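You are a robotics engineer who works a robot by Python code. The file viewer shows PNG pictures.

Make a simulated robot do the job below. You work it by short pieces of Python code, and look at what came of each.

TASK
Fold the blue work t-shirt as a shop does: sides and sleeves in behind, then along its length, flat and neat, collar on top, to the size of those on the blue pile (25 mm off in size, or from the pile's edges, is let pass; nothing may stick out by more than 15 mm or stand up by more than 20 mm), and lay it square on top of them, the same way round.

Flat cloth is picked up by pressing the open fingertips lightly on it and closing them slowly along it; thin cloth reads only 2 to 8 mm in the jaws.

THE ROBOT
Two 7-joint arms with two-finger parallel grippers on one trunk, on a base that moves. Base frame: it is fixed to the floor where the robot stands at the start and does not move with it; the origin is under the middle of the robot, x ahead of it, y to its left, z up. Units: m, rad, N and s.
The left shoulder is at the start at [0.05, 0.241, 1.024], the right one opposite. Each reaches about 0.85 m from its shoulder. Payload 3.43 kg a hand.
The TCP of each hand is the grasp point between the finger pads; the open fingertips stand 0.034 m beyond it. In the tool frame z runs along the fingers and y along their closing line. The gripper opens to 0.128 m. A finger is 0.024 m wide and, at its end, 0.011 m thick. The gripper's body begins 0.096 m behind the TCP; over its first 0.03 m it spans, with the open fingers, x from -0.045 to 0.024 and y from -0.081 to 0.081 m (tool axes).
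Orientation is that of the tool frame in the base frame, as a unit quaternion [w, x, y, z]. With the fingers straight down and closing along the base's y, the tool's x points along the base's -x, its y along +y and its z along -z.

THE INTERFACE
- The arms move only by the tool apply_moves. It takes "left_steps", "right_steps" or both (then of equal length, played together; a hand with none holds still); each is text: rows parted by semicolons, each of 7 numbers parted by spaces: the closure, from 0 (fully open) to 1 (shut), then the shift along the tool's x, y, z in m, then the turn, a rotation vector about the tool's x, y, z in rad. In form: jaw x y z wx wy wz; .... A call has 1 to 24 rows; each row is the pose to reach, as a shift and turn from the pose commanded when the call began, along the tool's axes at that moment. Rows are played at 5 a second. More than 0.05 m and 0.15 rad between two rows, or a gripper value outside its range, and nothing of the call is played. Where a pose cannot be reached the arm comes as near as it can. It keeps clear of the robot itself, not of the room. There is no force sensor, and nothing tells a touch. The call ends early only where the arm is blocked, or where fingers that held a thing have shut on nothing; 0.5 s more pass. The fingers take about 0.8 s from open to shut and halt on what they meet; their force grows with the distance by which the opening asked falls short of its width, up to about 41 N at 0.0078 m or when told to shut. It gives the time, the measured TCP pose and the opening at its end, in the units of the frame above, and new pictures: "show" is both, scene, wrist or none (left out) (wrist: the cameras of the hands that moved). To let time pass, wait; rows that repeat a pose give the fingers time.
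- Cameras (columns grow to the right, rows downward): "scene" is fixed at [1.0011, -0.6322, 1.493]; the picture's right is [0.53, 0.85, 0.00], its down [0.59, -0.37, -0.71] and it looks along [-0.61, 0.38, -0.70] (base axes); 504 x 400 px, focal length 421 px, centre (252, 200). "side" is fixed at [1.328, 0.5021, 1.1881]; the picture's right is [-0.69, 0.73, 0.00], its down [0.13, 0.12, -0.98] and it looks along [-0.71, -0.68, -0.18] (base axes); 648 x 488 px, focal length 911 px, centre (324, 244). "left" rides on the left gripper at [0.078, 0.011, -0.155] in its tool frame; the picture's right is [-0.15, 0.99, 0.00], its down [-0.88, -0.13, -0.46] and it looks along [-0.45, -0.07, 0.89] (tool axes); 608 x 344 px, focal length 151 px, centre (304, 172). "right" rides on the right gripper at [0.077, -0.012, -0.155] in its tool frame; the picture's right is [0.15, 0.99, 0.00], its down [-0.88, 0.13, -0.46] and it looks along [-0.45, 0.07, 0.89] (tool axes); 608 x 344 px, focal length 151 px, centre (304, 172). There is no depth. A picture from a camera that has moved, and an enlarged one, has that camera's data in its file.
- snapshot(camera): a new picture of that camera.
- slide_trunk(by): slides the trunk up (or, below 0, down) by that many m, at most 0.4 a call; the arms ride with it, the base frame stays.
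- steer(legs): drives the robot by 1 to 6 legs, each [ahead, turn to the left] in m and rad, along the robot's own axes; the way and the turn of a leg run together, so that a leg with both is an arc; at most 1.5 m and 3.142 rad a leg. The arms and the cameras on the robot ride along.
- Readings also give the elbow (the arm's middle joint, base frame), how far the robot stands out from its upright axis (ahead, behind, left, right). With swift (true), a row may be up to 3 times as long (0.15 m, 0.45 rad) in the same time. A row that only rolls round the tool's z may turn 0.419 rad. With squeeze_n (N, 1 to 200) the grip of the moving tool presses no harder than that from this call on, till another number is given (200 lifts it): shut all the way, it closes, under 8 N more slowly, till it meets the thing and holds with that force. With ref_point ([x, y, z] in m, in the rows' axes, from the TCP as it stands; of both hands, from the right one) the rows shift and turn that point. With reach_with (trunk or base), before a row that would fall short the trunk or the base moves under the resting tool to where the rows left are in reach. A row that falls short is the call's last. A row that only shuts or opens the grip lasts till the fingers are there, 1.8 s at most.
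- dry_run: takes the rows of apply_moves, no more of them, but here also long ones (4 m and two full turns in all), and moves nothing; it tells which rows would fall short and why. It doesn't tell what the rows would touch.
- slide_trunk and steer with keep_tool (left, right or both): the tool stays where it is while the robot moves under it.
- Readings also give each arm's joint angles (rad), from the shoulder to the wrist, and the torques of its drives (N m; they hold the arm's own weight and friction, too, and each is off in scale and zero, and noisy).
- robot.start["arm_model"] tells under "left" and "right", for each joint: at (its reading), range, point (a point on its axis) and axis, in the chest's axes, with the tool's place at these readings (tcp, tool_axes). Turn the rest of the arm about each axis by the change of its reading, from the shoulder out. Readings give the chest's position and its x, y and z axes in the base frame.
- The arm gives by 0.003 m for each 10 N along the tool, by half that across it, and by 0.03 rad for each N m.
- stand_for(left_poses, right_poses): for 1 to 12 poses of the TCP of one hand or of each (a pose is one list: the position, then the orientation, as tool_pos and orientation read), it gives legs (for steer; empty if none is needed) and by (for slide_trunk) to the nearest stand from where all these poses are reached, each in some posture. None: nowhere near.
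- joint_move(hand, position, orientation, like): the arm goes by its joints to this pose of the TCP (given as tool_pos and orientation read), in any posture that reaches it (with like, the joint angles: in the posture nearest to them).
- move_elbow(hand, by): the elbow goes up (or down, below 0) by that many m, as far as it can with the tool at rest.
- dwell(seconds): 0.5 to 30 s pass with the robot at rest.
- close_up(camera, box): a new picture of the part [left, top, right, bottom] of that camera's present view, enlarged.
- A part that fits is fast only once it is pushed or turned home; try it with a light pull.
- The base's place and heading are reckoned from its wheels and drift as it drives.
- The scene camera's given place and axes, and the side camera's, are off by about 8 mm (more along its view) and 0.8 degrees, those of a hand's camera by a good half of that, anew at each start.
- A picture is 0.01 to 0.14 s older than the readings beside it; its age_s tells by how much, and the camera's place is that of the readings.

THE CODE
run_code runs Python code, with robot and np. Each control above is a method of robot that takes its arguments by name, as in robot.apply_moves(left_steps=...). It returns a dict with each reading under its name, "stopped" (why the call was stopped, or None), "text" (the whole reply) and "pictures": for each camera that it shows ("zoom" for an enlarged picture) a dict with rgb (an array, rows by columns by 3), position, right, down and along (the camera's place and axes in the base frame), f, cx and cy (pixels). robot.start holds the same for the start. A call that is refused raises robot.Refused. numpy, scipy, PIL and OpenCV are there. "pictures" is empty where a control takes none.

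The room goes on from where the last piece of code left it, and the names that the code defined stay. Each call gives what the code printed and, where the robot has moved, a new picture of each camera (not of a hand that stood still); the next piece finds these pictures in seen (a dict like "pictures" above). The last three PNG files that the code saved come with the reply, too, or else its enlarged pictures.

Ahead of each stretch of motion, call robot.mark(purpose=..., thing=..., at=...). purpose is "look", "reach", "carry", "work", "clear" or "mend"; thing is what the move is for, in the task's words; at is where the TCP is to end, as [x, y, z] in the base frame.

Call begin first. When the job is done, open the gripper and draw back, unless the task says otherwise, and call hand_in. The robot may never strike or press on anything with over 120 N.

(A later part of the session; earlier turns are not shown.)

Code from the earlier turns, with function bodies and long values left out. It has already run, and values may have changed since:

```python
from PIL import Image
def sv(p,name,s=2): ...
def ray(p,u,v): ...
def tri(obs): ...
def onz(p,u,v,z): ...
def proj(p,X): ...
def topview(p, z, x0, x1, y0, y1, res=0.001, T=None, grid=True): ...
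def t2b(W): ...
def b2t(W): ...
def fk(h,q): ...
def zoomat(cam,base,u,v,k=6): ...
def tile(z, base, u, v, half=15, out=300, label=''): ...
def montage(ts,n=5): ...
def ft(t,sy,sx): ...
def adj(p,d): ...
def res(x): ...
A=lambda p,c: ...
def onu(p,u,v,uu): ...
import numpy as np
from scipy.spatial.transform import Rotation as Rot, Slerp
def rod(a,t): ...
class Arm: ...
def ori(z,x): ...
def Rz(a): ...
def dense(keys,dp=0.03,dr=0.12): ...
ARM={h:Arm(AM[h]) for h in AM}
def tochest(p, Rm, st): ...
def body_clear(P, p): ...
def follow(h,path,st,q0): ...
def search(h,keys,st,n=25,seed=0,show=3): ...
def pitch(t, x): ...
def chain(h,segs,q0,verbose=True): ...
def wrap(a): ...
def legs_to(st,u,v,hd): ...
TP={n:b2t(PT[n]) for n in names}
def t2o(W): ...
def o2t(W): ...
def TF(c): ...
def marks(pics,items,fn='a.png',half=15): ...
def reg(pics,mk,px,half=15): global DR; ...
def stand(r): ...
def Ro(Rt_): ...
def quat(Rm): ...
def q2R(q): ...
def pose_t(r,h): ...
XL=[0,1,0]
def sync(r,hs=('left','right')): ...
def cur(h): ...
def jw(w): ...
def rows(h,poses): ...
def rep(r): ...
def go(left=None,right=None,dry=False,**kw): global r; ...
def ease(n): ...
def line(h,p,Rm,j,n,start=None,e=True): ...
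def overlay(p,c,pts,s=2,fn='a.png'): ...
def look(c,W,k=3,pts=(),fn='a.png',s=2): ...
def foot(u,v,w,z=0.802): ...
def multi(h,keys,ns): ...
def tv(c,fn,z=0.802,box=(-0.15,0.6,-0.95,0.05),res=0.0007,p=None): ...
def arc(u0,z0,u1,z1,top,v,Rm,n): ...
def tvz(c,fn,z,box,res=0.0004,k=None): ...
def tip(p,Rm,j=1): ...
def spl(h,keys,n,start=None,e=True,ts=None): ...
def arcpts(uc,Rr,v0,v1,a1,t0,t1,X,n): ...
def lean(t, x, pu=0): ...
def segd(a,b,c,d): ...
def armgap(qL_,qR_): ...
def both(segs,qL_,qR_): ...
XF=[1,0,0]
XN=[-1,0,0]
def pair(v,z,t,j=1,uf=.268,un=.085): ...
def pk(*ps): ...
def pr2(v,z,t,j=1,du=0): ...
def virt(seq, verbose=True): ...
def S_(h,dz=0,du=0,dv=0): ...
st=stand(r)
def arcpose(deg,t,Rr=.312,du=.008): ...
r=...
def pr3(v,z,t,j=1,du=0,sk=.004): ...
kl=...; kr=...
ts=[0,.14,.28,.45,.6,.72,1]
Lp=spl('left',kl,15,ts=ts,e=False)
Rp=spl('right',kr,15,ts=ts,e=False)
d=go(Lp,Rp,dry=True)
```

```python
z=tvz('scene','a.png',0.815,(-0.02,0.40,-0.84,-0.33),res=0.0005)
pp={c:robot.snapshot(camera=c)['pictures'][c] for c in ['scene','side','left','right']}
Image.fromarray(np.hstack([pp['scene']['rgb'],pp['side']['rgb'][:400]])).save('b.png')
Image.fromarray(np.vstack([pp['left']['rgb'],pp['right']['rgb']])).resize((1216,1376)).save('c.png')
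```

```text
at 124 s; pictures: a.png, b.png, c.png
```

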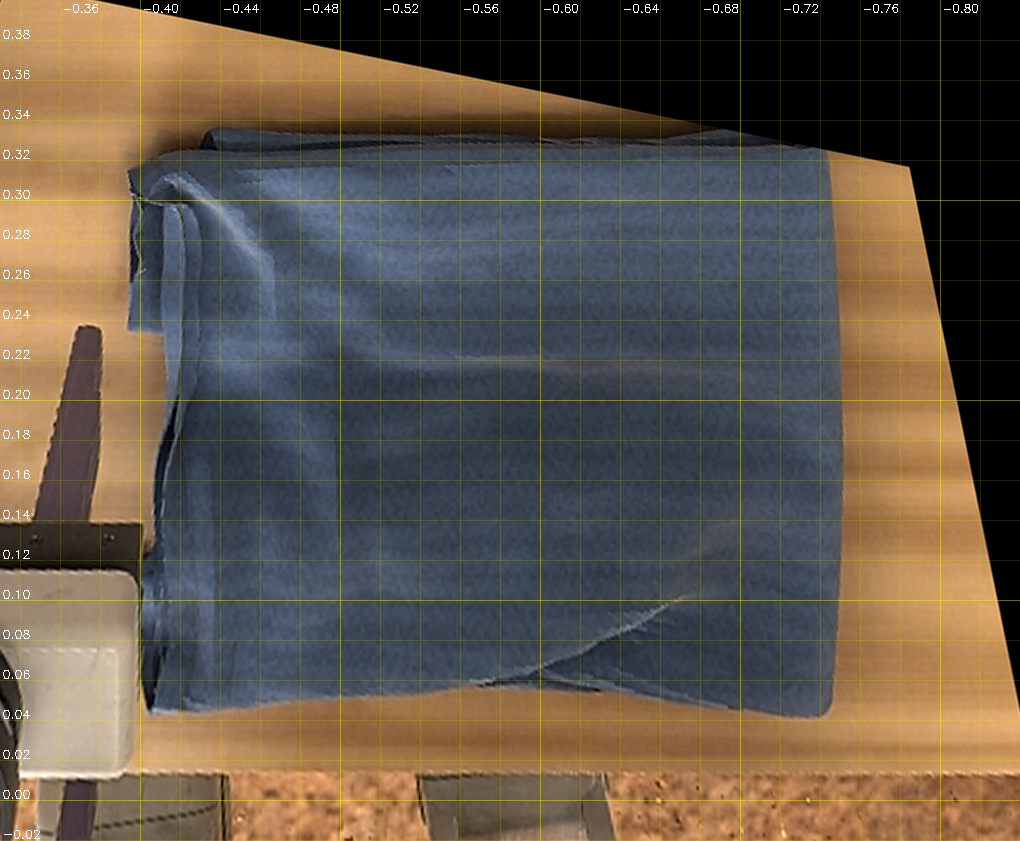

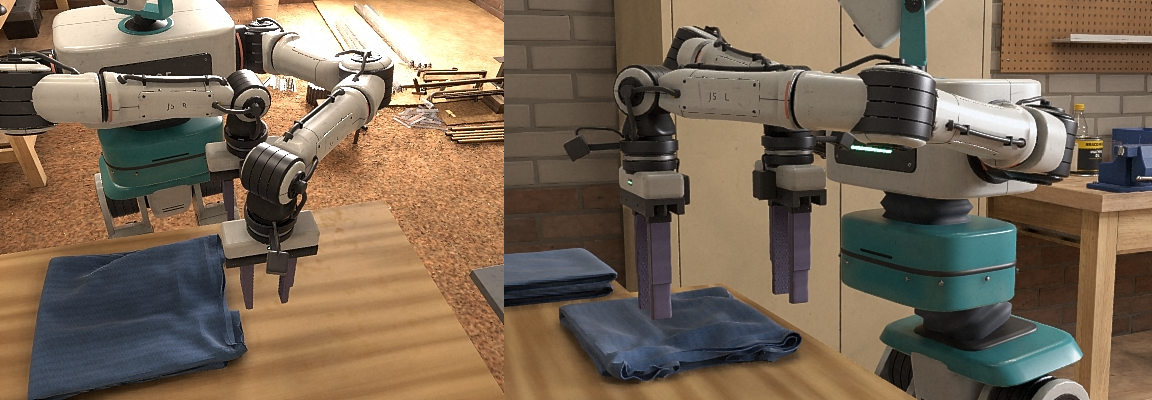

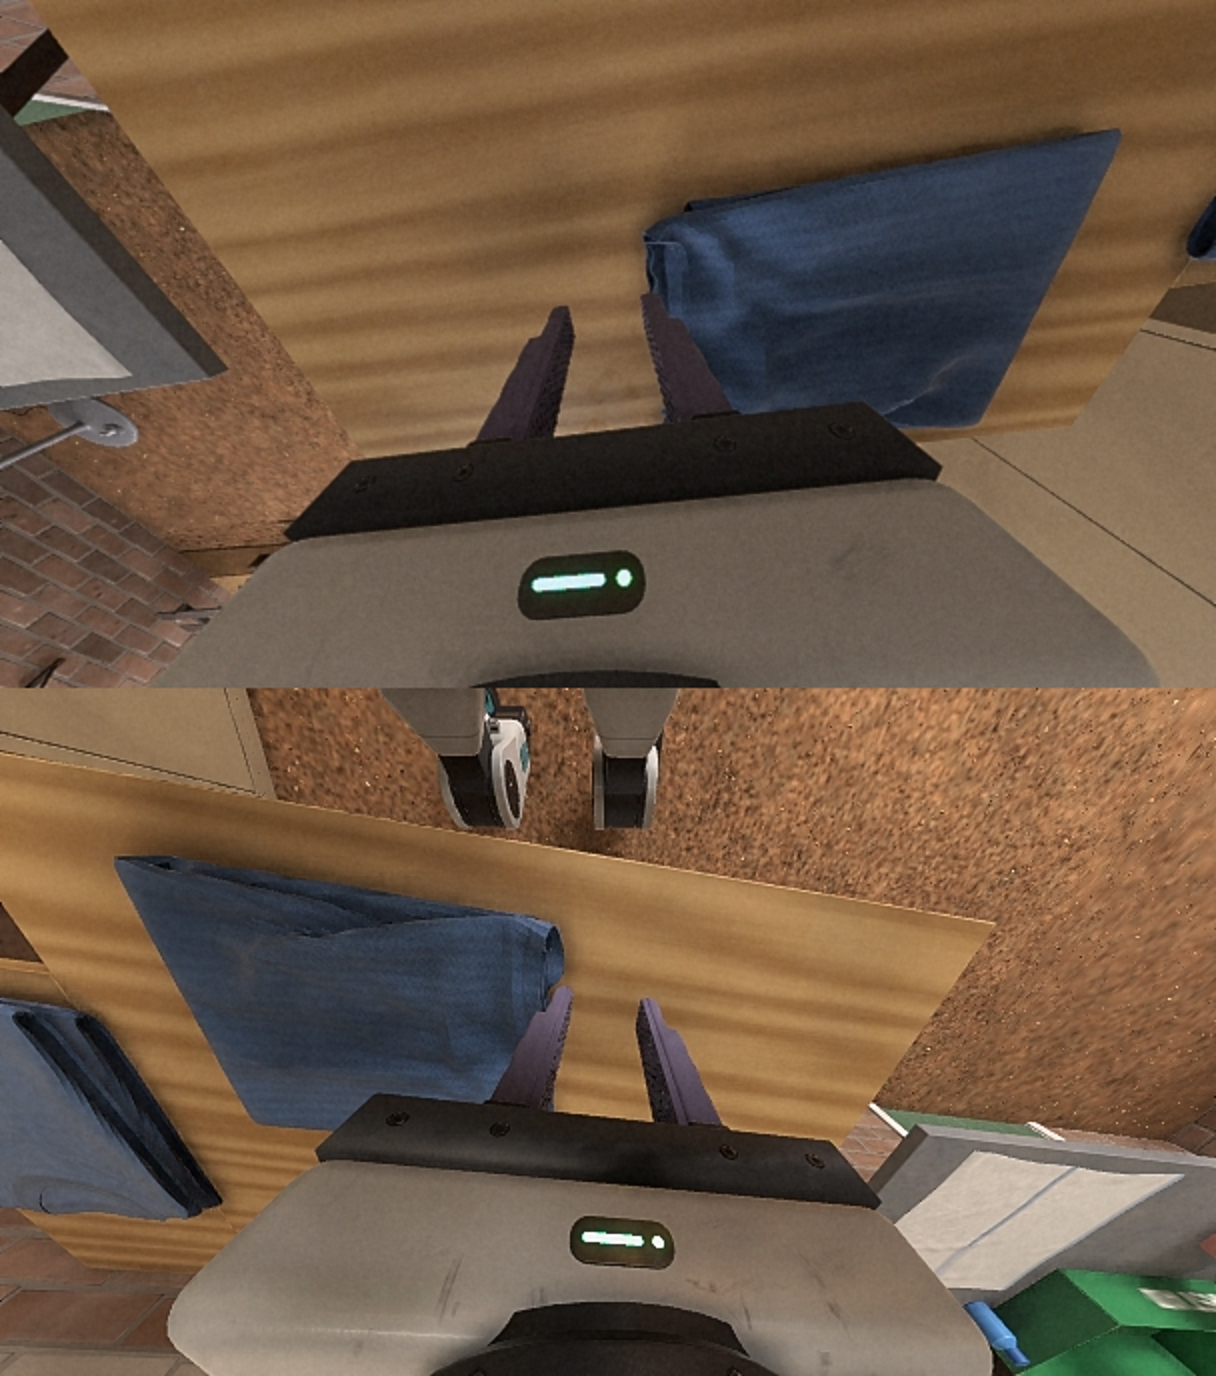

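```python
print(r['text'])
for zz in (1.35,1.5,1.7,1.9):
    pl=list(t2o([0.2,-0.25,zz]))+list(quat(Ro(pitch(0,XL)))) if False else None
    try:
        Rm=Ro(pitch(0,XL));q=Rot.from_matrix(Rm).as_quat();pl=[float(x) for x in list(t2o([0.2,-0.25,zz]))+[q[3],q[0],q[1],q[2]]]
        o=robot.stand_for(left_poses=[pl]);print(zz,o['text'][:300])
    except Exception as e: print(zz,e)
print(ARM['left'].lo,ARM['left'].hi,ARM['right'].lo,ARM['right'].hi)
```

```text
time: 124.4
left_tool_pos: [0.6819, -0.4129, 0.9348]
left_orientation: [-0.001, 0.983, -0.182, 0.001]
left_grip_width: 0.0462
left_joint angles: [1.768, 0.281, -1.642, 1.264, 1.752, -1.613, -2.307]
left_joint torques: [15.87, -0.65, 4.45, -2.67, -0.04, -0.07, -0.02]
left_elbow: [0.555, -0.141, 1.155]
right_tool_pos: [0.5133, -0.3471, 0.9344]
right_orientation: [0.0, 0.181, 0.983, -0.001]
right_grip_width: 0.0456
right_joint angles: [1.97, -0.072, -1.73, 1.567, 1.977, -1.401, 1.714]
right_joint torques: [12.16, 2.95, 5.49, -1.91, -0.06, 0.02, 0.03]
right_elbow: [0.43, -0.632, 1.214]
left joints allow a turn about the tool's z of: [0.698, -5.411]
right joints allow a turn about the tool's z of: [1.571, -4.712]
trunk travel left (down, up): [-0.268, 0.133]
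robot x, y, heading: [0.1468, -0.3682, -0.224]
stands out: [0.63, 0.28, 0.37, 0.3]
chest position: [0.1478, -0.3644, 1.097]
chest axes: [[0.9754, -0.2204, -0.0001], [0.2204, 0.9754, 0.0001], [0.0001, -0.0001, 1.0]]
1.35 legs: [[0.075, 0.0], [0.0, -0.262]]
by: 0.1
1.5 legs: None
by: None
1.7 legs: None
by: None
1.9 legs: None
by: None
[-1.1519 -0.4014 -2.5656  0.0349 -2.8623 -2.0071 -3.002 ] [2.9671 2.5656 2.5656 2.5133 2.8623 2.0071 3.002 ] [-1.1519 -0.4014 -2.5656  0.0349 -2.8623 -2.0071 -3.002 ] [2.9671 2.5656 2.5656 2.5133 2.8623 2.0071 3.002 ]
at 124 s; pictures: scene, side
```

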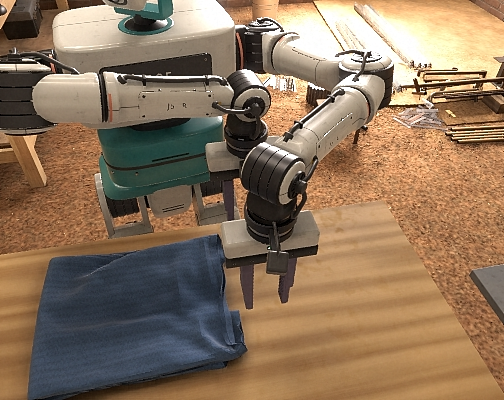

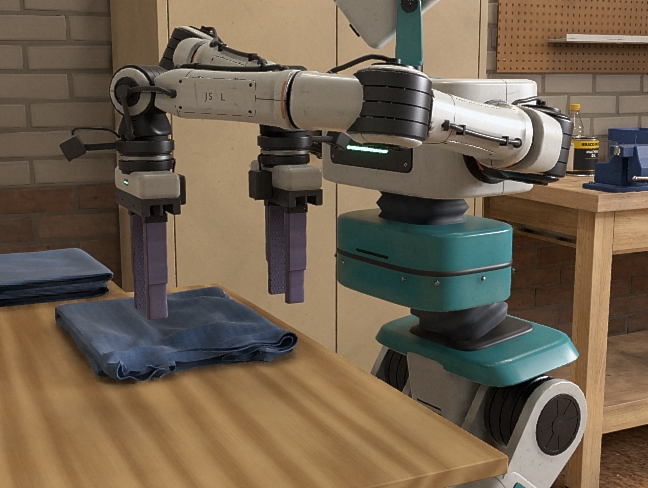

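```python
HW=0.107
def hold(cu,cv,z,psi,tau,j=1,hw=None):
    hw=HW if hw is None else hw
    Q=Rz(np.radians(psi));e=Q@np.array([1,0,0.])
    c=np.array([cu,cv,z])
    return tip(c+hw*e,Q@lean(tau,XF),j),tip(c-hw*e,Q@lean(tau,XN),j)
KP=[(0.185,-0.735,0.87,0,-12),(0.185,-0.735,0.81,0,-12),(0.185,-0.735,0.98,0,-8),(0.22,-0.76,1.10,20,10),(0.27,-0.80,1.20,55,30),(0.40,-0.93,1.21,88,45),(0.565,-1.018,1.20,92,58),(0.56,-1.018,1.16,92,58),(0.45,-1.022,1.08,92,55),(0.36,-1.025,1.0,92,55),(0.29,-1.027,0.93,92,60),(0.225,-1.028,0.857,92,66),(0.17,-1.03,0.865,92,66)]
qL0=np.array(r['left_joint angles']);qR0=np.array(r['right_joint angles'])
for S in [(-0.21,-0.76,np.radians(-15),1.22),(-0.21,-0.80,np.radians(-12),1.22),(-0.21,-0.84,np.radians(-10),1.22)]:
    print('=====',S)
    virt([(S,*hold(*k)) for k in KP])
```

```text
===== (-0.21, -0.76, np.float64(-0.2617993877991494), 1.22)
every row is in reach
===== (-0.21, -0.8, np.float64(-0.20943951023931956), 1.22)
left hand would fall short: row 13 (row 13: the arm would meet the robot's body; short by 0.019 m and 0.0 rad; the last pose is in reach with the trunk moved by 0.05 m; with reach_with the robot looks for a place from which the rows are in reach)
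===== (-0.21, -0.84, np.float64(-0.17453292519943295), 1.22)
left hand would fall short: row 13 (row 13: the arm would meet the robot's body; short by 0.03 m and 0.0 rad; the last pose is in reach with the trunk moved by 0.05 m; with reach_with the robot looks for a place from which the rows are in reach)
at 124 s; pictures: scene, side
```

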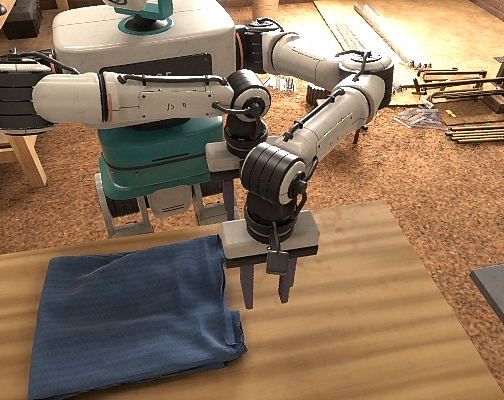

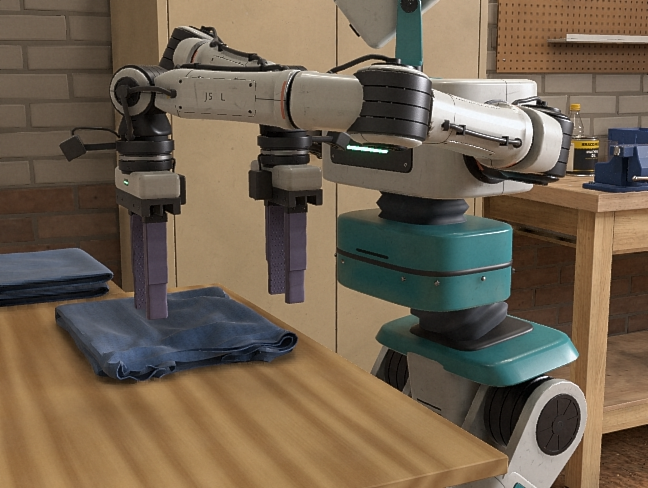

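```python
for S in [(-0.21,-0.76,-15),(-0.225,-0.76,-15),(-0.195,-0.76,-15),(-0.21,-0.74,-15),(-0.21,-0.72,-17),(-0.21,-0.76,-12),(-0.21,-0.76,-19),(-0.21,-0.78,-15),(-0.21,-0.70,-20)]:
    S=(S[0],S[1],np.radians(S[2]),1.22)
    print('=====',np.round(S,3),virt([(S,*hold(*k)) for k in KP],verbose=False)[:260])
S=(-0.21,-0.76,np.radians(-15),1.22)
qs={'left':qL0,'right':qR0}
for h,i in (('left',0),('right',1)):
    q=qs[h]
    for k in KP:
        p=hold(*k)[i];f=ARM[h].fk(q);Rb=Rz(S[2]);c0=(Rb@f[0]+[S[0],S[1],S[3]],Rb@f[1])
        w,mg,cl,qq=follow(h,dense([c0,p[:2]],0.03,0.15),S,q);q=qq[-1]
        el=Rb@ARM[h].fk(q)[2][3]+[S[0],S[1],S[3]]
        print(h,k,'e %.3f mg %.2f cl %.3f'%(w,mg,cl),q.round(2),'elb',el.round(2))
```

```text
===== [-0.21  -0.76  -0.262  1.22 ] every row is in reach
===== [-0.225 -0.76  -0.262  1.22 ] every row is in reach
===== [-0.195 -0.76  -0.262  1.22 ] left hand would fall short: row 12, 13 (row 12: the arm would meet the robot's body; short by 0.01 m and 0.017 rad; the last pose is in reach with the trunk moved by 0.05 m; with reach_with the robot looks for a place from which the rows are in reach)
===== [-0.21  -0.74  -0.262  1.22 ] left hand would fall short: row 13 (row 13: the arm would meet the robot's body; short by 0.056 m and 0.0 rad; another posture of the arm reaches the last pose; with reach_with the robot looks for a place from which the rows are in reach)
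===== [-0.21  -0.72  -0.297  1.22 ] left hand would fall short: row 12 (row 12: the arm would meet the robot's body; short by 0.02 m and 0.017 rad; no clear posture reaches the last pose from here; it does with the tool turned by [-0.052, -0.192, -0.175] rad about the base axes; with reach_with 
===== [-0.21  -0.76  -0.209  1.22 ] left hand would fall short: row 13 (row 13: the arm would meet the robot's body; short by 0.009 m and 0.0 rad; the last pose is in reach with the trunk moved by 0.05 m; with reach_with the robot looks for a place from which the rows are in reach)
===== [-0.21  -0.76  -0.332  1.22 ] left hand would fall short: row 13 (row 13: the arm would meet the robot's body; short by 0.042 m and 0.0 rad; another posture of the arm reaches the last pose; with reach_with the robot looks for a place from which the rows are in reach)
===== [-0.21  -0.78  -0.262  1.22 ] left hand would fall short: row 13 (row 13: the arm would meet the robot's body; short by 0.041 m and 0.0 rad; the last pose is in reach with the trunk moved by 0.05 m; with reach_with the robot looks for a place from which the rows are in reach)
===== [-0.21  -0.7   -0.349  1.22 ] left hand would fall short: row 12, 13 (row 12: the arm would meet the robot's body; short by 0.023 m and 0.017 rad; no clear posture reaches the last pose from here; it does with the tool turned by [-0.052, -0.192, -0.175] rad about the base axes; with reach_
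left (0.185, -0.735, 0.87, 0, -12) e 0.000 mg 0.41 cl 0.131 [ 1.61  0.4  -1.9   1.5   1.58 -1.46 -1.78] elb [ 0.21 -0.52  1.22]
left (0.185, -0.735, 0.81, 0, -12) e 0.000 mg 0.54 cl 0.146 [ 1.47  0.37 -1.89  1.43  1.47 -1.41 -1.79] elb [ 0.21 -0.52  1.18]
left (0.185, -0.735, 0.98, 0, -8) e 0.000 mg 0.41 cl 0.146 [ 1.78  0.49 -1.78  1.59  1.72 -1.6  -1.81] elb [ 0.2  -0.49  1.28]
left (0.22, -0.76, 1.1, 20, 10) e 0.000 mg 0.42 cl 0.159 [ 1.99  0.72 -1.69  1.61  1.9  -1.54 -1.63] elb [ 0.17 -0.42  1.32]
left (0.27, -0.8, 1.2, 55, 30) e 0.000 mg 0.47 cl 0.184 [ 2.19  0.89 -1.63  1.86  1.75 -1.44 -0.91] elb [ 0.13 -0.36  1.34]
left (0.4, -0.93, 1.21, 88, 45) e 0.000 mg 0.53 cl 0.124 [ 2.17  0.35 -1.76  1.6   1.35 -1.48 -0.12] elb [ 0.16 -0.52  1.38]
left (0.565, -1.018, 1.2, 92, 58) e 0.000 mg 0.29 cl 0.076 [ 1.88 -0.12 -1.78  0.69  1.03 -1.22 -0.35] elb [ 0.17 -0.67  1.31]
left (0.56, -1.018, 1.16, 92, 58) e 0.000 mg 0.29 cl 0.077 [ 1.8  -0.07 -1.74  0.81  0.9  -1.24 -0.26] elb [ 0.18 -0.66  1.29]
left (0.45, -1.022, 1.08, 92, 55) e 0.000 mg 0.33 cl 0.086 [ 1.73  0.05 -1.73  1.35  0.8  -1.51  0.1 ] elb [ 0.2  -0.63  1.27]
left (0.36, -1.025, 1.0, 92, 55) e 0.000 mg 0.36 cl 0.097 [ 1.65 -0.02 -1.86  1.59  0.75 -1.64  0.41] elb [ 0.19 -0.64  1.24]
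left (0.29, -1.027, 0.93, 92, 60) e 0.000 mg 0.22 cl 0.078 [ 1.51 -0.17 -2.03  1.64  0.63 -1.78  0.68] elb [ 0.17 -0.69  1.19]
left (0.225, -1.028, 0.857, 92, 66) e 0.000 mg 0.05 cl 0.032 [ 1.18 -0.29 -2.13  1.52  0.35 -1.96  0.74] elb [ 0.13 -0.71  1.1 ]
left (0.17, -1.03, 0.865, 92, 66) e 0.022 mg 0.00 cl -0.009 [ 1.23 -0.4  -2.21  1.56  0.54 -2.01  0.9 ] elb [ 0.12 -0.74  1.12]
right (0.185, -0.735, 0.87, 0, -12) e 0.000 mg 0.33 cl 0.077 [ 1.58  0.04 -1.86  1.93  1.46 -1.09  1.64] elb [ 0.08 -1.08  1.22]
right (0.185, -0.735, 0.81, 0, -12) e 0.000 mg 0.45 cl 0.084 [ 1.39  0.04 -1.9   1.85  1.29 -1.09  1.62] elb [ 0.07 -1.08  1.16]
right (0.185, -0.735, 0.98, 0, -8) e 0.000 mg 0.42 cl 0.083 [ 1.67  0.02 -1.56  1.92  1.66 -1.41  1.64] elb [ 0.08 -1.07  1.25]
right (0.22, -0.76, 1.1, 20, 10) e 0.000 mg 0.35 cl 0.070 [ 2.1  -0.03 -1.57  1.67  2.01 -1.66  1.07] elb [ 0.04 -1.05  1.38]
right (0.27, -0.8, 1.2, 55, 30) e 0.000 mg 0.35 cl 0.067 [ 2.38  0.14 -1.7   1.7   1.86 -1.62  0.25] elb [-0.02 -1.09  1.44]
right (0.4, -0.93, 1.21, 88, 45) e 0.000 mg 0.39 cl 0.086 [ 2.06  0.56 -1.7   1.54  1.43 -1.16 -0.74] elb [-0.03 -1.21  1.35]
right (0.565, -1.018, 1.2, 92, 58) e 0.000 mg 0.61 cl 0.132 [ 1.75  0.28 -1.48  0.65  1.47 -0.79 -1.46] elb [ 0.05 -1.15  1.28]
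right (0.56, -1.018, 1.16, 92, 58) e 0.000 mg 0.61 cl 0.132 [ 1.68  0.35 -1.49  0.78  1.38 -0.73 -1.36] elb [ 0.04 -1.17  1.26]
right (0.45, -1.022, 1.08, 92, 55) e 0.000 mg 0.75 cl 0.142 [ 1.58  0.75 -1.54  1.49  1.04 -0.77 -0.9 ] elb [-0.04 -1.26  1.22]
right (0.36, -1.025, 1.0, 92, 55) e 0.000 mg 0.65 cl 0.192 [ 1.36  1.   -1.51  1.86  0.71 -0.75 -0.65] elb [-0.11 -1.29  1.18]
right (0.29, -1.027, 0.93, 92, 60) e 0.000 mg 0.46 cl 0.216 [ 1.    1.16 -1.44  2.05  0.16 -0.64 -0.31] elb [-0.18 -1.3   1.15]
right (0.225, -1.028, 0.857, 92, 66) e 0.000 mg 0.45 cl 0.174 [ 0.51  1.21 -1.3   2.04 -0.61 -0.58  0.21] elb [-0.23 -1.3   1.11]
right (0.17, -1.03, 0.865, 92, 66) e 0.000 mg 0.34 cl 0.159 [ 0.38  1.35 -1.28  2.17 -0.8  -0.64  0.36] elb [-0.27 -1.3   1.14]
at 124 s; pictures: scene, side
```

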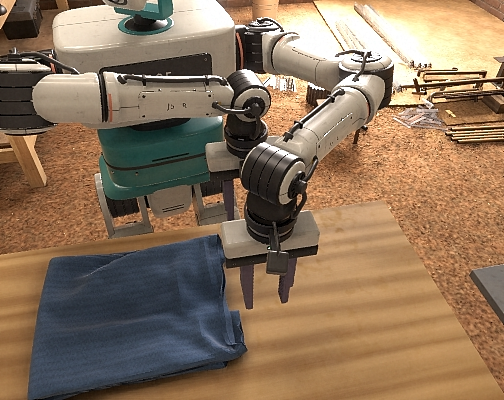

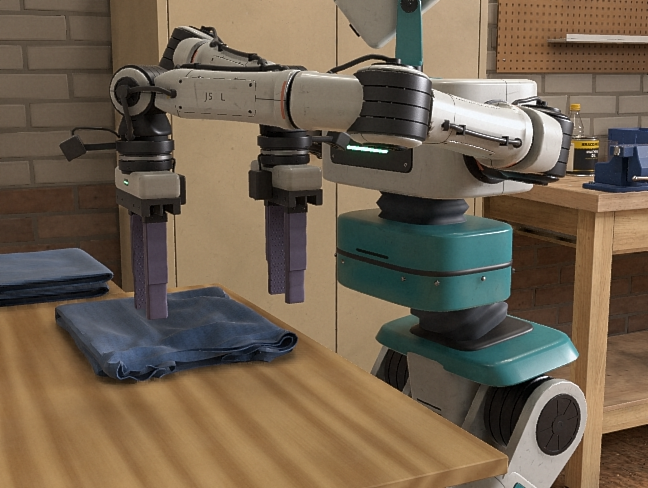

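```python
zs=robot.close_up(camera='scene',box=[70,100,260,250])['pictures']['zoom'];sv(zs,'a.png',2)
zd=robot.close_up(camera='side',box=[330,220,648,460])['pictures']['zoom'];sv(zd,'b.png',2)
print(zs['rgb'].shape,zd['rgb'].shape)
```

```text
(400, 504, 3) (488, 648, 3)
at 124 s; pictures: a.png, b.png
```

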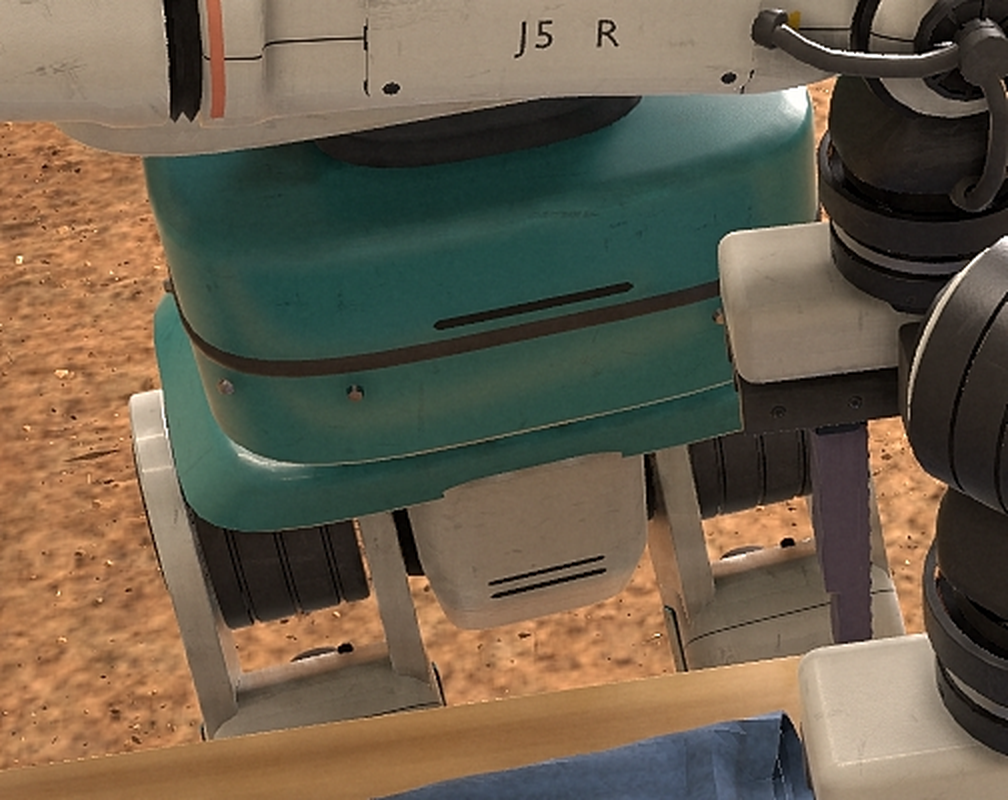

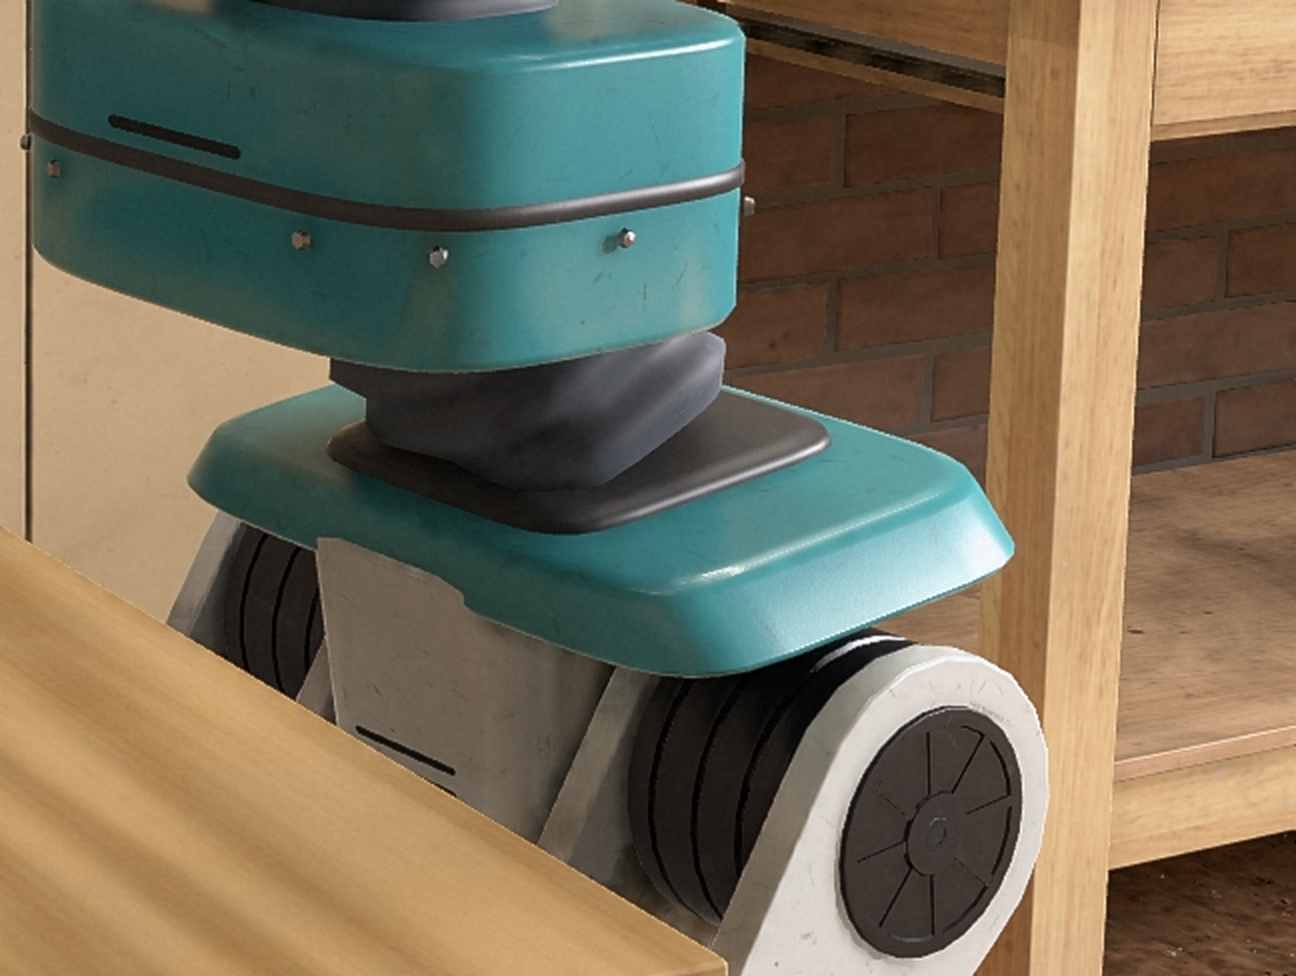

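```python
s0=stand(r)
def rob(W): return (Rz(s0[2]).T@(b2t(W)-[s0[0],s0[1],0])).round(3)
a=A(zs,'scene');b=A(zd,'side')
for n,p1,p2 in [('notchR',(442,496),(316,548)),('notchL',(622,456),(466,607)),('slotR',(435,326),(110,120)),('slotL',(632,287),(240,153)),('pelvisslotR',(490,583),(357,729))]:
    W,e=tri([(a,p1[0]/2,p1[1]/2),(b,p2[0]/2,p2[1]/2)]);print(n,rob(W),e)
W,e=tri([(a,442/2,496/2),(b,316/2,548/2)]);zh=W[2]
for p in [(188,480),(620,668),(690,678),(750,670),(1000,568),(1014,548)]: print(p,rob(onz(b,p[0]/2,p[1]/2,zh)))
for p in [(240,531),(195,510),(175,470),(155,330),(740,430)]: print(p,rob(onz(a,p[0]/2,p[1]/2,zh)))
```

```text
notchR [ 0.025 -0.046  0.728] [0.0016, 0.0016]
notchL [0.025 0.046 0.728] [0.0014, 0.0014]
slotR [ 0.137 -0.04   0.921] [0.0004, 0.0004]
slotL [0.138 0.041 0.921] [0.0, 0.0]
pelvisslotR [ 0.014 -0.03   0.652] [0.0013, 0.0013]
(188, 480) [ 0.012 -0.152  0.728]
(620, 668) [0.029 0.135 0.728]
(690, 678) [0.015 0.158 0.728]
(750, 670) [-0.009  0.164  0.728]
(1000, 568) [-0.184  0.134  0.728]
(1014, 548) [-0.21   0.119  0.728]
(240, 531) [ 0.014 -0.144  0.728]
(195, 510) [-0.009 -0.163  0.728]
(175, 470) [-0.042 -0.169  0.728]
(155, 330) [-0.162 -0.168  0.728]
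(740, 430) [0.024 0.109 0.728]
at 124 s; pictures: none, as the robot has not moved
```

```python
sp=robot.start['pictures'];print(sp.keys())
Image.fromarray(np.vstack([sp['left']['rgb'],sp['right']['rgb']])).resize((1216,1376),Image.LANCZOS).save('a.png')
zk=robot.close_up(camera='right',box=[180,0,380,113])['pictures']['zoom'];sv(zk,'b.png',2)
Image.fromarray(np.hstack([sp['scene']['rgb'],sp['side']['rgb'][88:]])).save('c.png')
print({k:v for k,v in robot.start.items() if 'stands' in k})
```

```text
dict_keys(['scene', 'right', 'left', 'side'])
{'stands out': [0.42, 0.28, 0.31, 0.54]}
at 124 s; pictures: a.png, b.png, c.png
```

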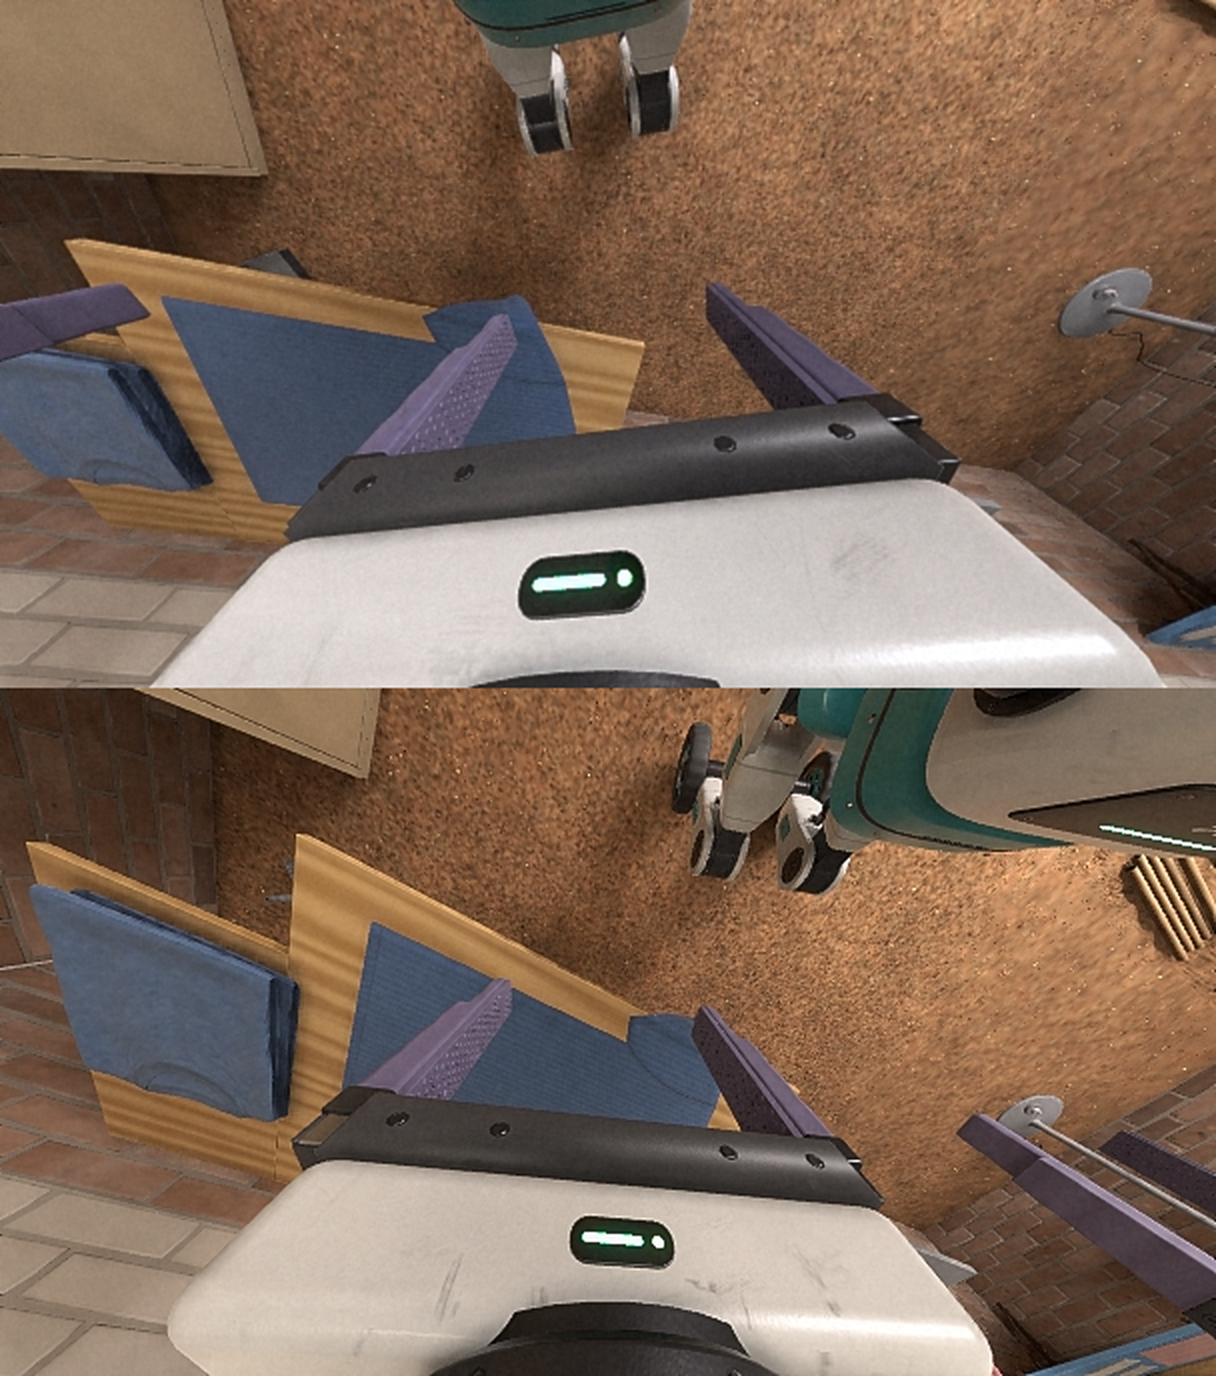

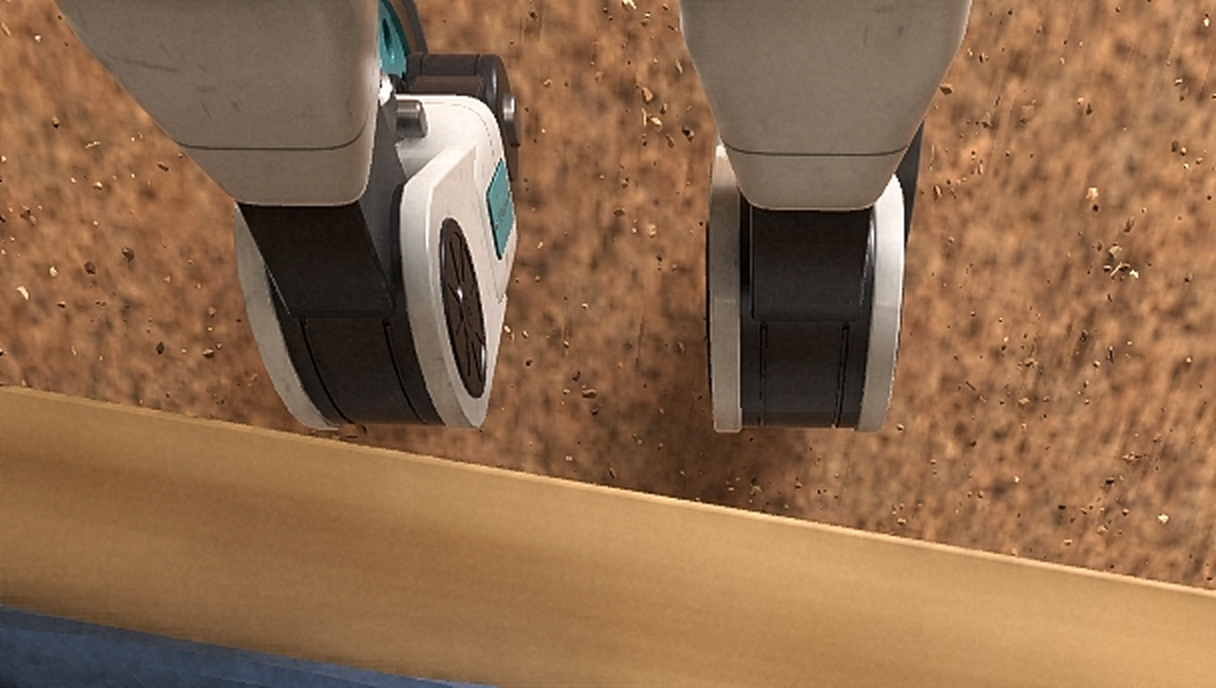

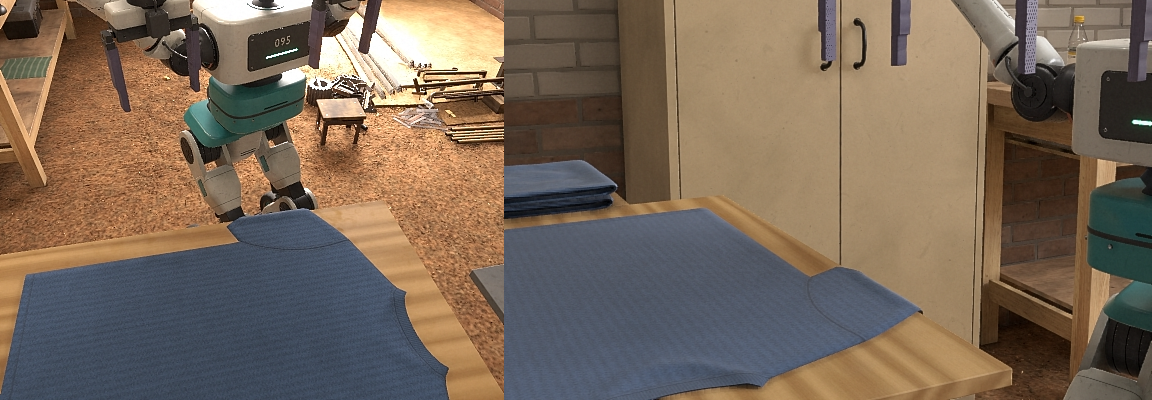

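```python
L0=A(sp['left'],'left');R0_=A(sp['right'],'right');S0=A(sp['side'],'side')
Image.fromarray(np.hstack([np.array(Image.fromarray(sp['left']['rgb'][110:160,100:175]).resize((750,500),Image.LANCZOS)),np.array(Image.fromarray(sp['right']['rgb'][70:120,110:160]).resize((500,500),Image.LANCZOS))])).save('a.png')
for p in [(243,265),(275,250),(292,252),(310,278)]:
    print('foot',p,[b2t(onz(L0,p[0]/2,p[1]/2,z)).round(3) for z in (0,0.05,0.4)])
for p in [(285,865),(270,898)]:
    print('footR',p,[b2t(onz(R0_,p[0]/2,(p[1]-688)/2,z)).round(3) for z in (0,0.05,0.4)])
# knees at the start (base frame = robot frame)
for pl,pr in [((548,152),(715,878)),((653,133),(815,892))]:
    print('knee',tri([(L0,pl[0]/2,pl[1]/2),(R0_,pr[0]/2,(pr[1]-688)/2)]))
k=A(zk,'right')
for p in [(305,428),(480,428),(715,430),(880,430)]:
    print(p,[(Rz(s0[2]).T@(o2t(onz(k,p[0]/2,p[1]/2,z))-[s0[0],s0[1],0])).round(3) for z in (0.2,0.25,0.3)])
for p in [(322,108),(322,155),(354,108),(354,155)]:
    o,d=ray(S0,*p);ot=b2t(o);dt=b2t(o+d)-ot;print('handle',(ot+dt*(-1.353-ot[1])/dt[1]).round(3))
```

```text
foot (243, 265) [array([ 0.351, -1.547,  0.   ]), array([ 0.328, -1.491,  0.05 ]), array([ 0.168, -1.097,  0.4  ])]
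foot (275, 250) [array([ 0.258, -1.399,  0.   ]), array([ 0.239, -1.348,  0.05 ]), array([ 0.104, -0.996,  0.4  ])]
foot (292, 252) [array([ 0.253, -1.333,  0.   ]), array([ 0.234, -1.285,  0.05 ]), array([ 0.101, -0.951,  0.4  ])]
foot (310, 278) [array([ 0.353, -1.287,  0.   ]), array([ 0.33 , -1.241,  0.05 ]), array([ 0.169, -0.919,  0.4  ])]
footR (285, 865) [array([ 0.378, -1.571,  0.   ]), array([ 0.357, -1.53 ,  0.05 ]), array([ 0.212, -1.24 ,  0.4  ])]
footR (270, 898) [array([ 0.528, -1.616,  0.   ]), array([ 0.502, -1.572,  0.05 ]), array([ 0.315, -1.27 ,  0.4  ])]
knee (array([ 0.1967, -0.133 ,  0.4091]), [0.0004, 0.0004])
knee (array([0.1955, 0.1188, 0.4336]), [0.0044, 0.0044])
(305, 428) [array([ 0.167, -0.263,  0.2  ]), array([ 0.172, -0.243,  0.25 ]), array([ 0.178, -0.223,  0.3  ])]
(480, 428) [array([ 0.166, -0.121,  0.2  ]), array([ 0.172, -0.109,  0.25 ]), array([ 0.178, -0.097,  0.3  ])]
(715, 430) [array([0.166, 0.07 , 0.2  ]), array([0.172, 0.071, 0.25 ]), array([0.178, 0.073, 0.3  ])]
(880, 430) [array([0.165, 0.204, 0.2  ]), array([0.171, 0.198, 0.25 ]), array([0.177, 0.192, 0.3  ])]
handle [-0.44  -1.353  1.109]
handle [-0.44  -1.353  0.991]
handle [-0.53  -1.353  1.107]
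handle [-0.531 -1.353  0.988]
at 124 s; pictures: a.png
```

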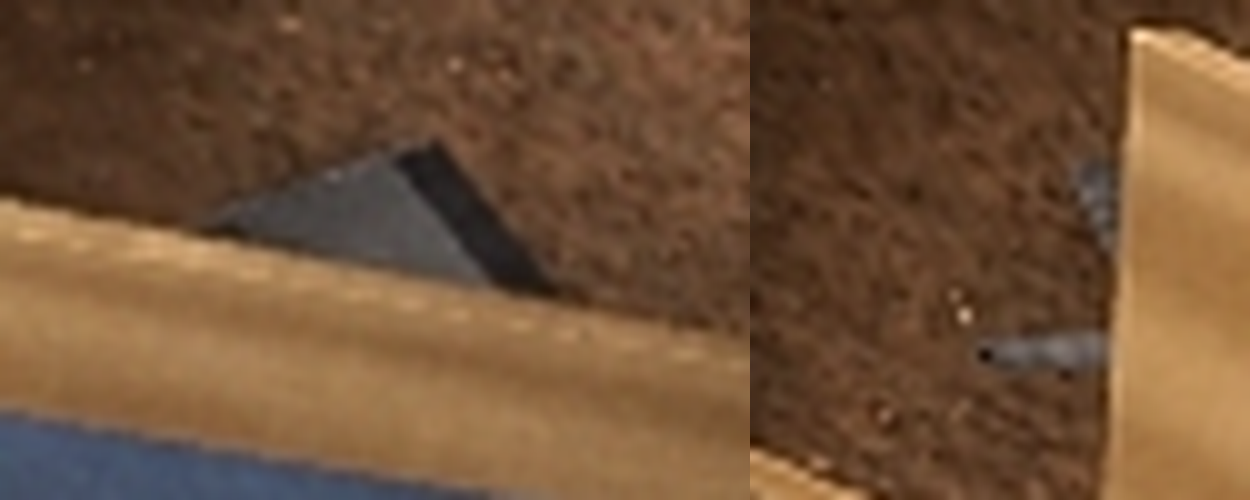

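```python
s0=stand(r);tu,tv,thd=-0.22,-0.765,np.radians(-15);al=np.radians(-54)
M=np.array([[-np.cos(s0[2]),np.cos(al)],[-np.sin(s0[2]),np.sin(al)]]);d1,d2=np.linalg.solve(M,[tu-s0[0],tv-s0[1]])
legs=[[-float(d1),0],[0,float(al-s0[2])],[float(d2),0],[0,float(thd-al)]];print(legs)
robot.mark(purpose='reach',thing='blue work t-shirt, fold end',at=[float(x) for x in t2o([0.29,-0.735,0.93])])
r=robot.steer(legs=legs);sync(r);print(r['text']);rep(r)
pics={c:robot.snapshot(camera=c)['pictures'][c] for c in ('left','right')}
Image.fromarray(np.vstack([pics['left']['rgb'],pics['right']['rgb']])).resize((1216,1376),Image.LANCZOS).save('b.png')
for c in pics:
    for n in ('TL','TR','notch','leafNR','leafFR'): print(c,n,proj(A(pics[c],c),t2o(TP[n])).round(0))
```

```text
[[-0.15716244320503392, 0], [0, -1.087923227861915], [0.2970387055385734, 0], [0, 0.6806784082777886]]
time: 132.2
left_tool_pos: [0.5388, -0.8724, 0.934]
left_orientation: [-0.001, 0.926, -0.379, 0.001]
left_grip_width: 0.0462
left_joint angles: [1.765, 0.281, -1.641, 1.264, 1.749, -1.613, -2.307]
left_joint torques: [16.91, 0.19, 4.91, -2.34, -0.01, 0.0, 0.01]
left_elbow: [0.531, -0.573, 1.154]
right_tool_pos: [0.4103, -0.7457, 0.9341]
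right_orientation: [0.0, 0.378, 0.926, 0.0]
right_grip_width: 0.0456
right_joint angles: [1.969, -0.068, -1.728, 1.569, 1.974, -1.4, 1.714]
right_joint torques: [11.83, 3.06, 5.58, -1.73, -0.05, -0.05, 0.0]
right_elbow: [0.22, -0.975, 1.213]
trunk travel left (down, up): [-0.268, 0.133]
robot x, y, heading: [0.066, -0.616, -0.632]
stands out: [0.63, 0.28, 0.37, 0.3]
chest position: [0.0679, -0.6153, 1.0971]
chest axes: [[0.8069, -0.5907, 0.0], [0.5907, 0.8069, -0.0001], [0.0, 0.0001, 1.0]]
stopped: None t 132.2 stand [-0.223 -0.765 -0.264  1.097]
  left [ 0.3084 -0.8354  0.934 ] off [0. 0. 0.] ang 0.000 w 0.0462 q [ 1.76  0.28 -1.64  1.26  1.75 -1.61 -2.31] tq [16.91, 0.19, 4.91, -2.34, -0.01, 0.0, 0.01]
  right [ 0.1429 -0.7634  0.9341] off [0. 0. 0.] ang 0.000 w 0.0456 q [ 1.97 -0.07 -1.73  1.57  1.97 -1.4   1.71] tq [11.83, 3.06, 5.58, -1.73, -0.05, -0.05, 0.0]
left TL [170. 311.]
left TR [387. 225.]
left notch [361. 174.]
left leafNR [538.  85.]
left leafFR [  833. -4543.]
right TL [1001. -189.]
right TR [202.  80.]
right notch [247. 172.]
right leafNR [129. 202.]
right leafFR [239. 312.]
at 132 s; pictures: scene, right, left, side, b.png
```

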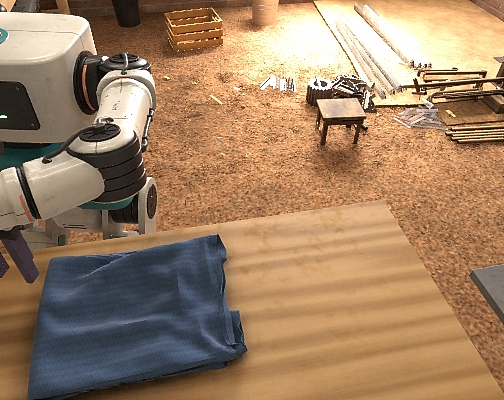

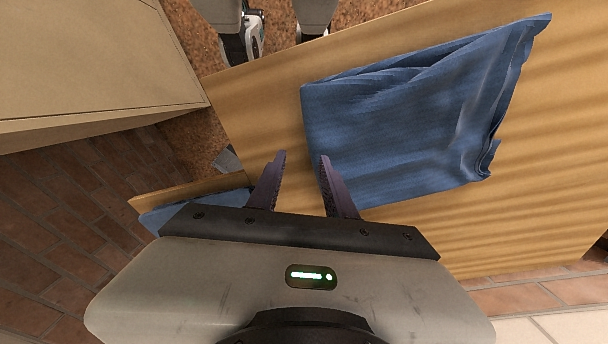

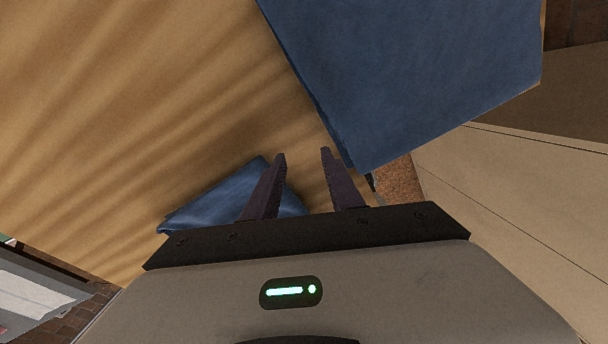

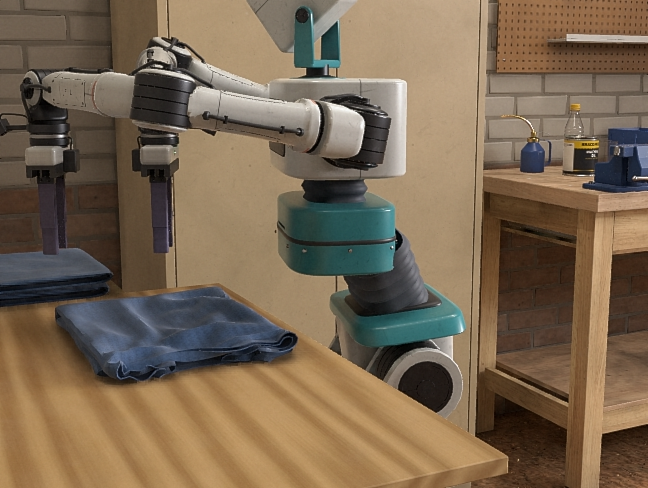

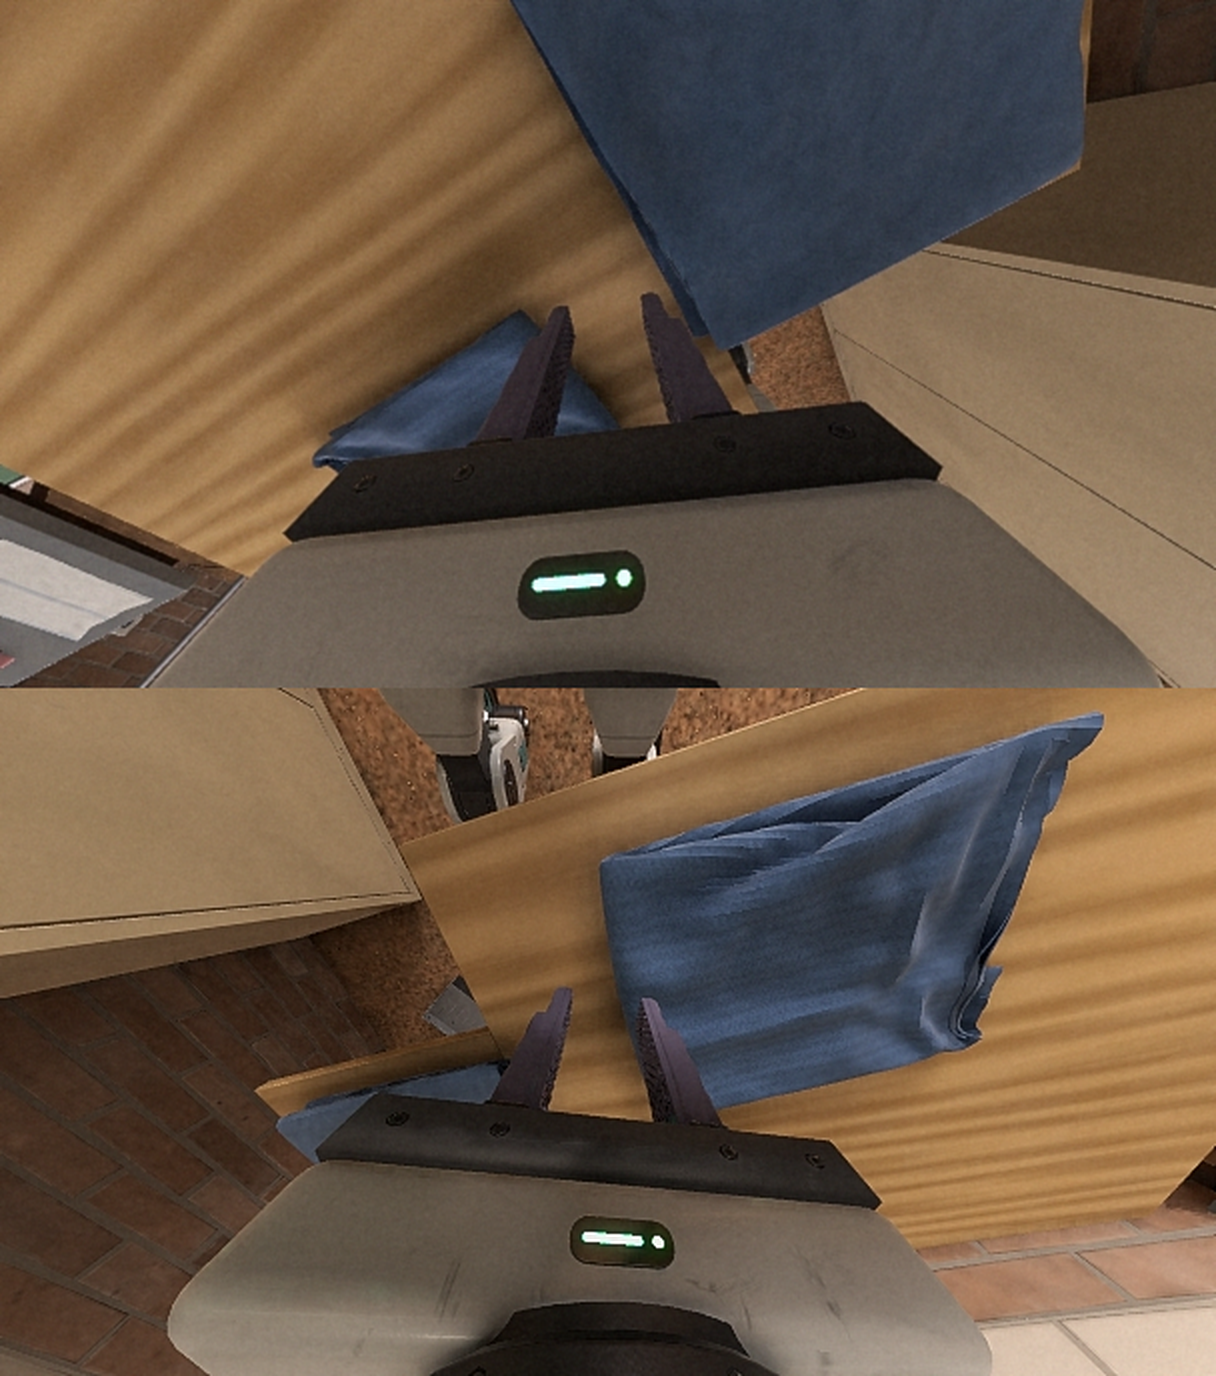

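```python
mk=marks(pics,[('right','TR'),('right','leafNR'),('right','notch'),('left','leafNR'),('left','notch')])
```

```text
at 132 s; pictures: a.png
```

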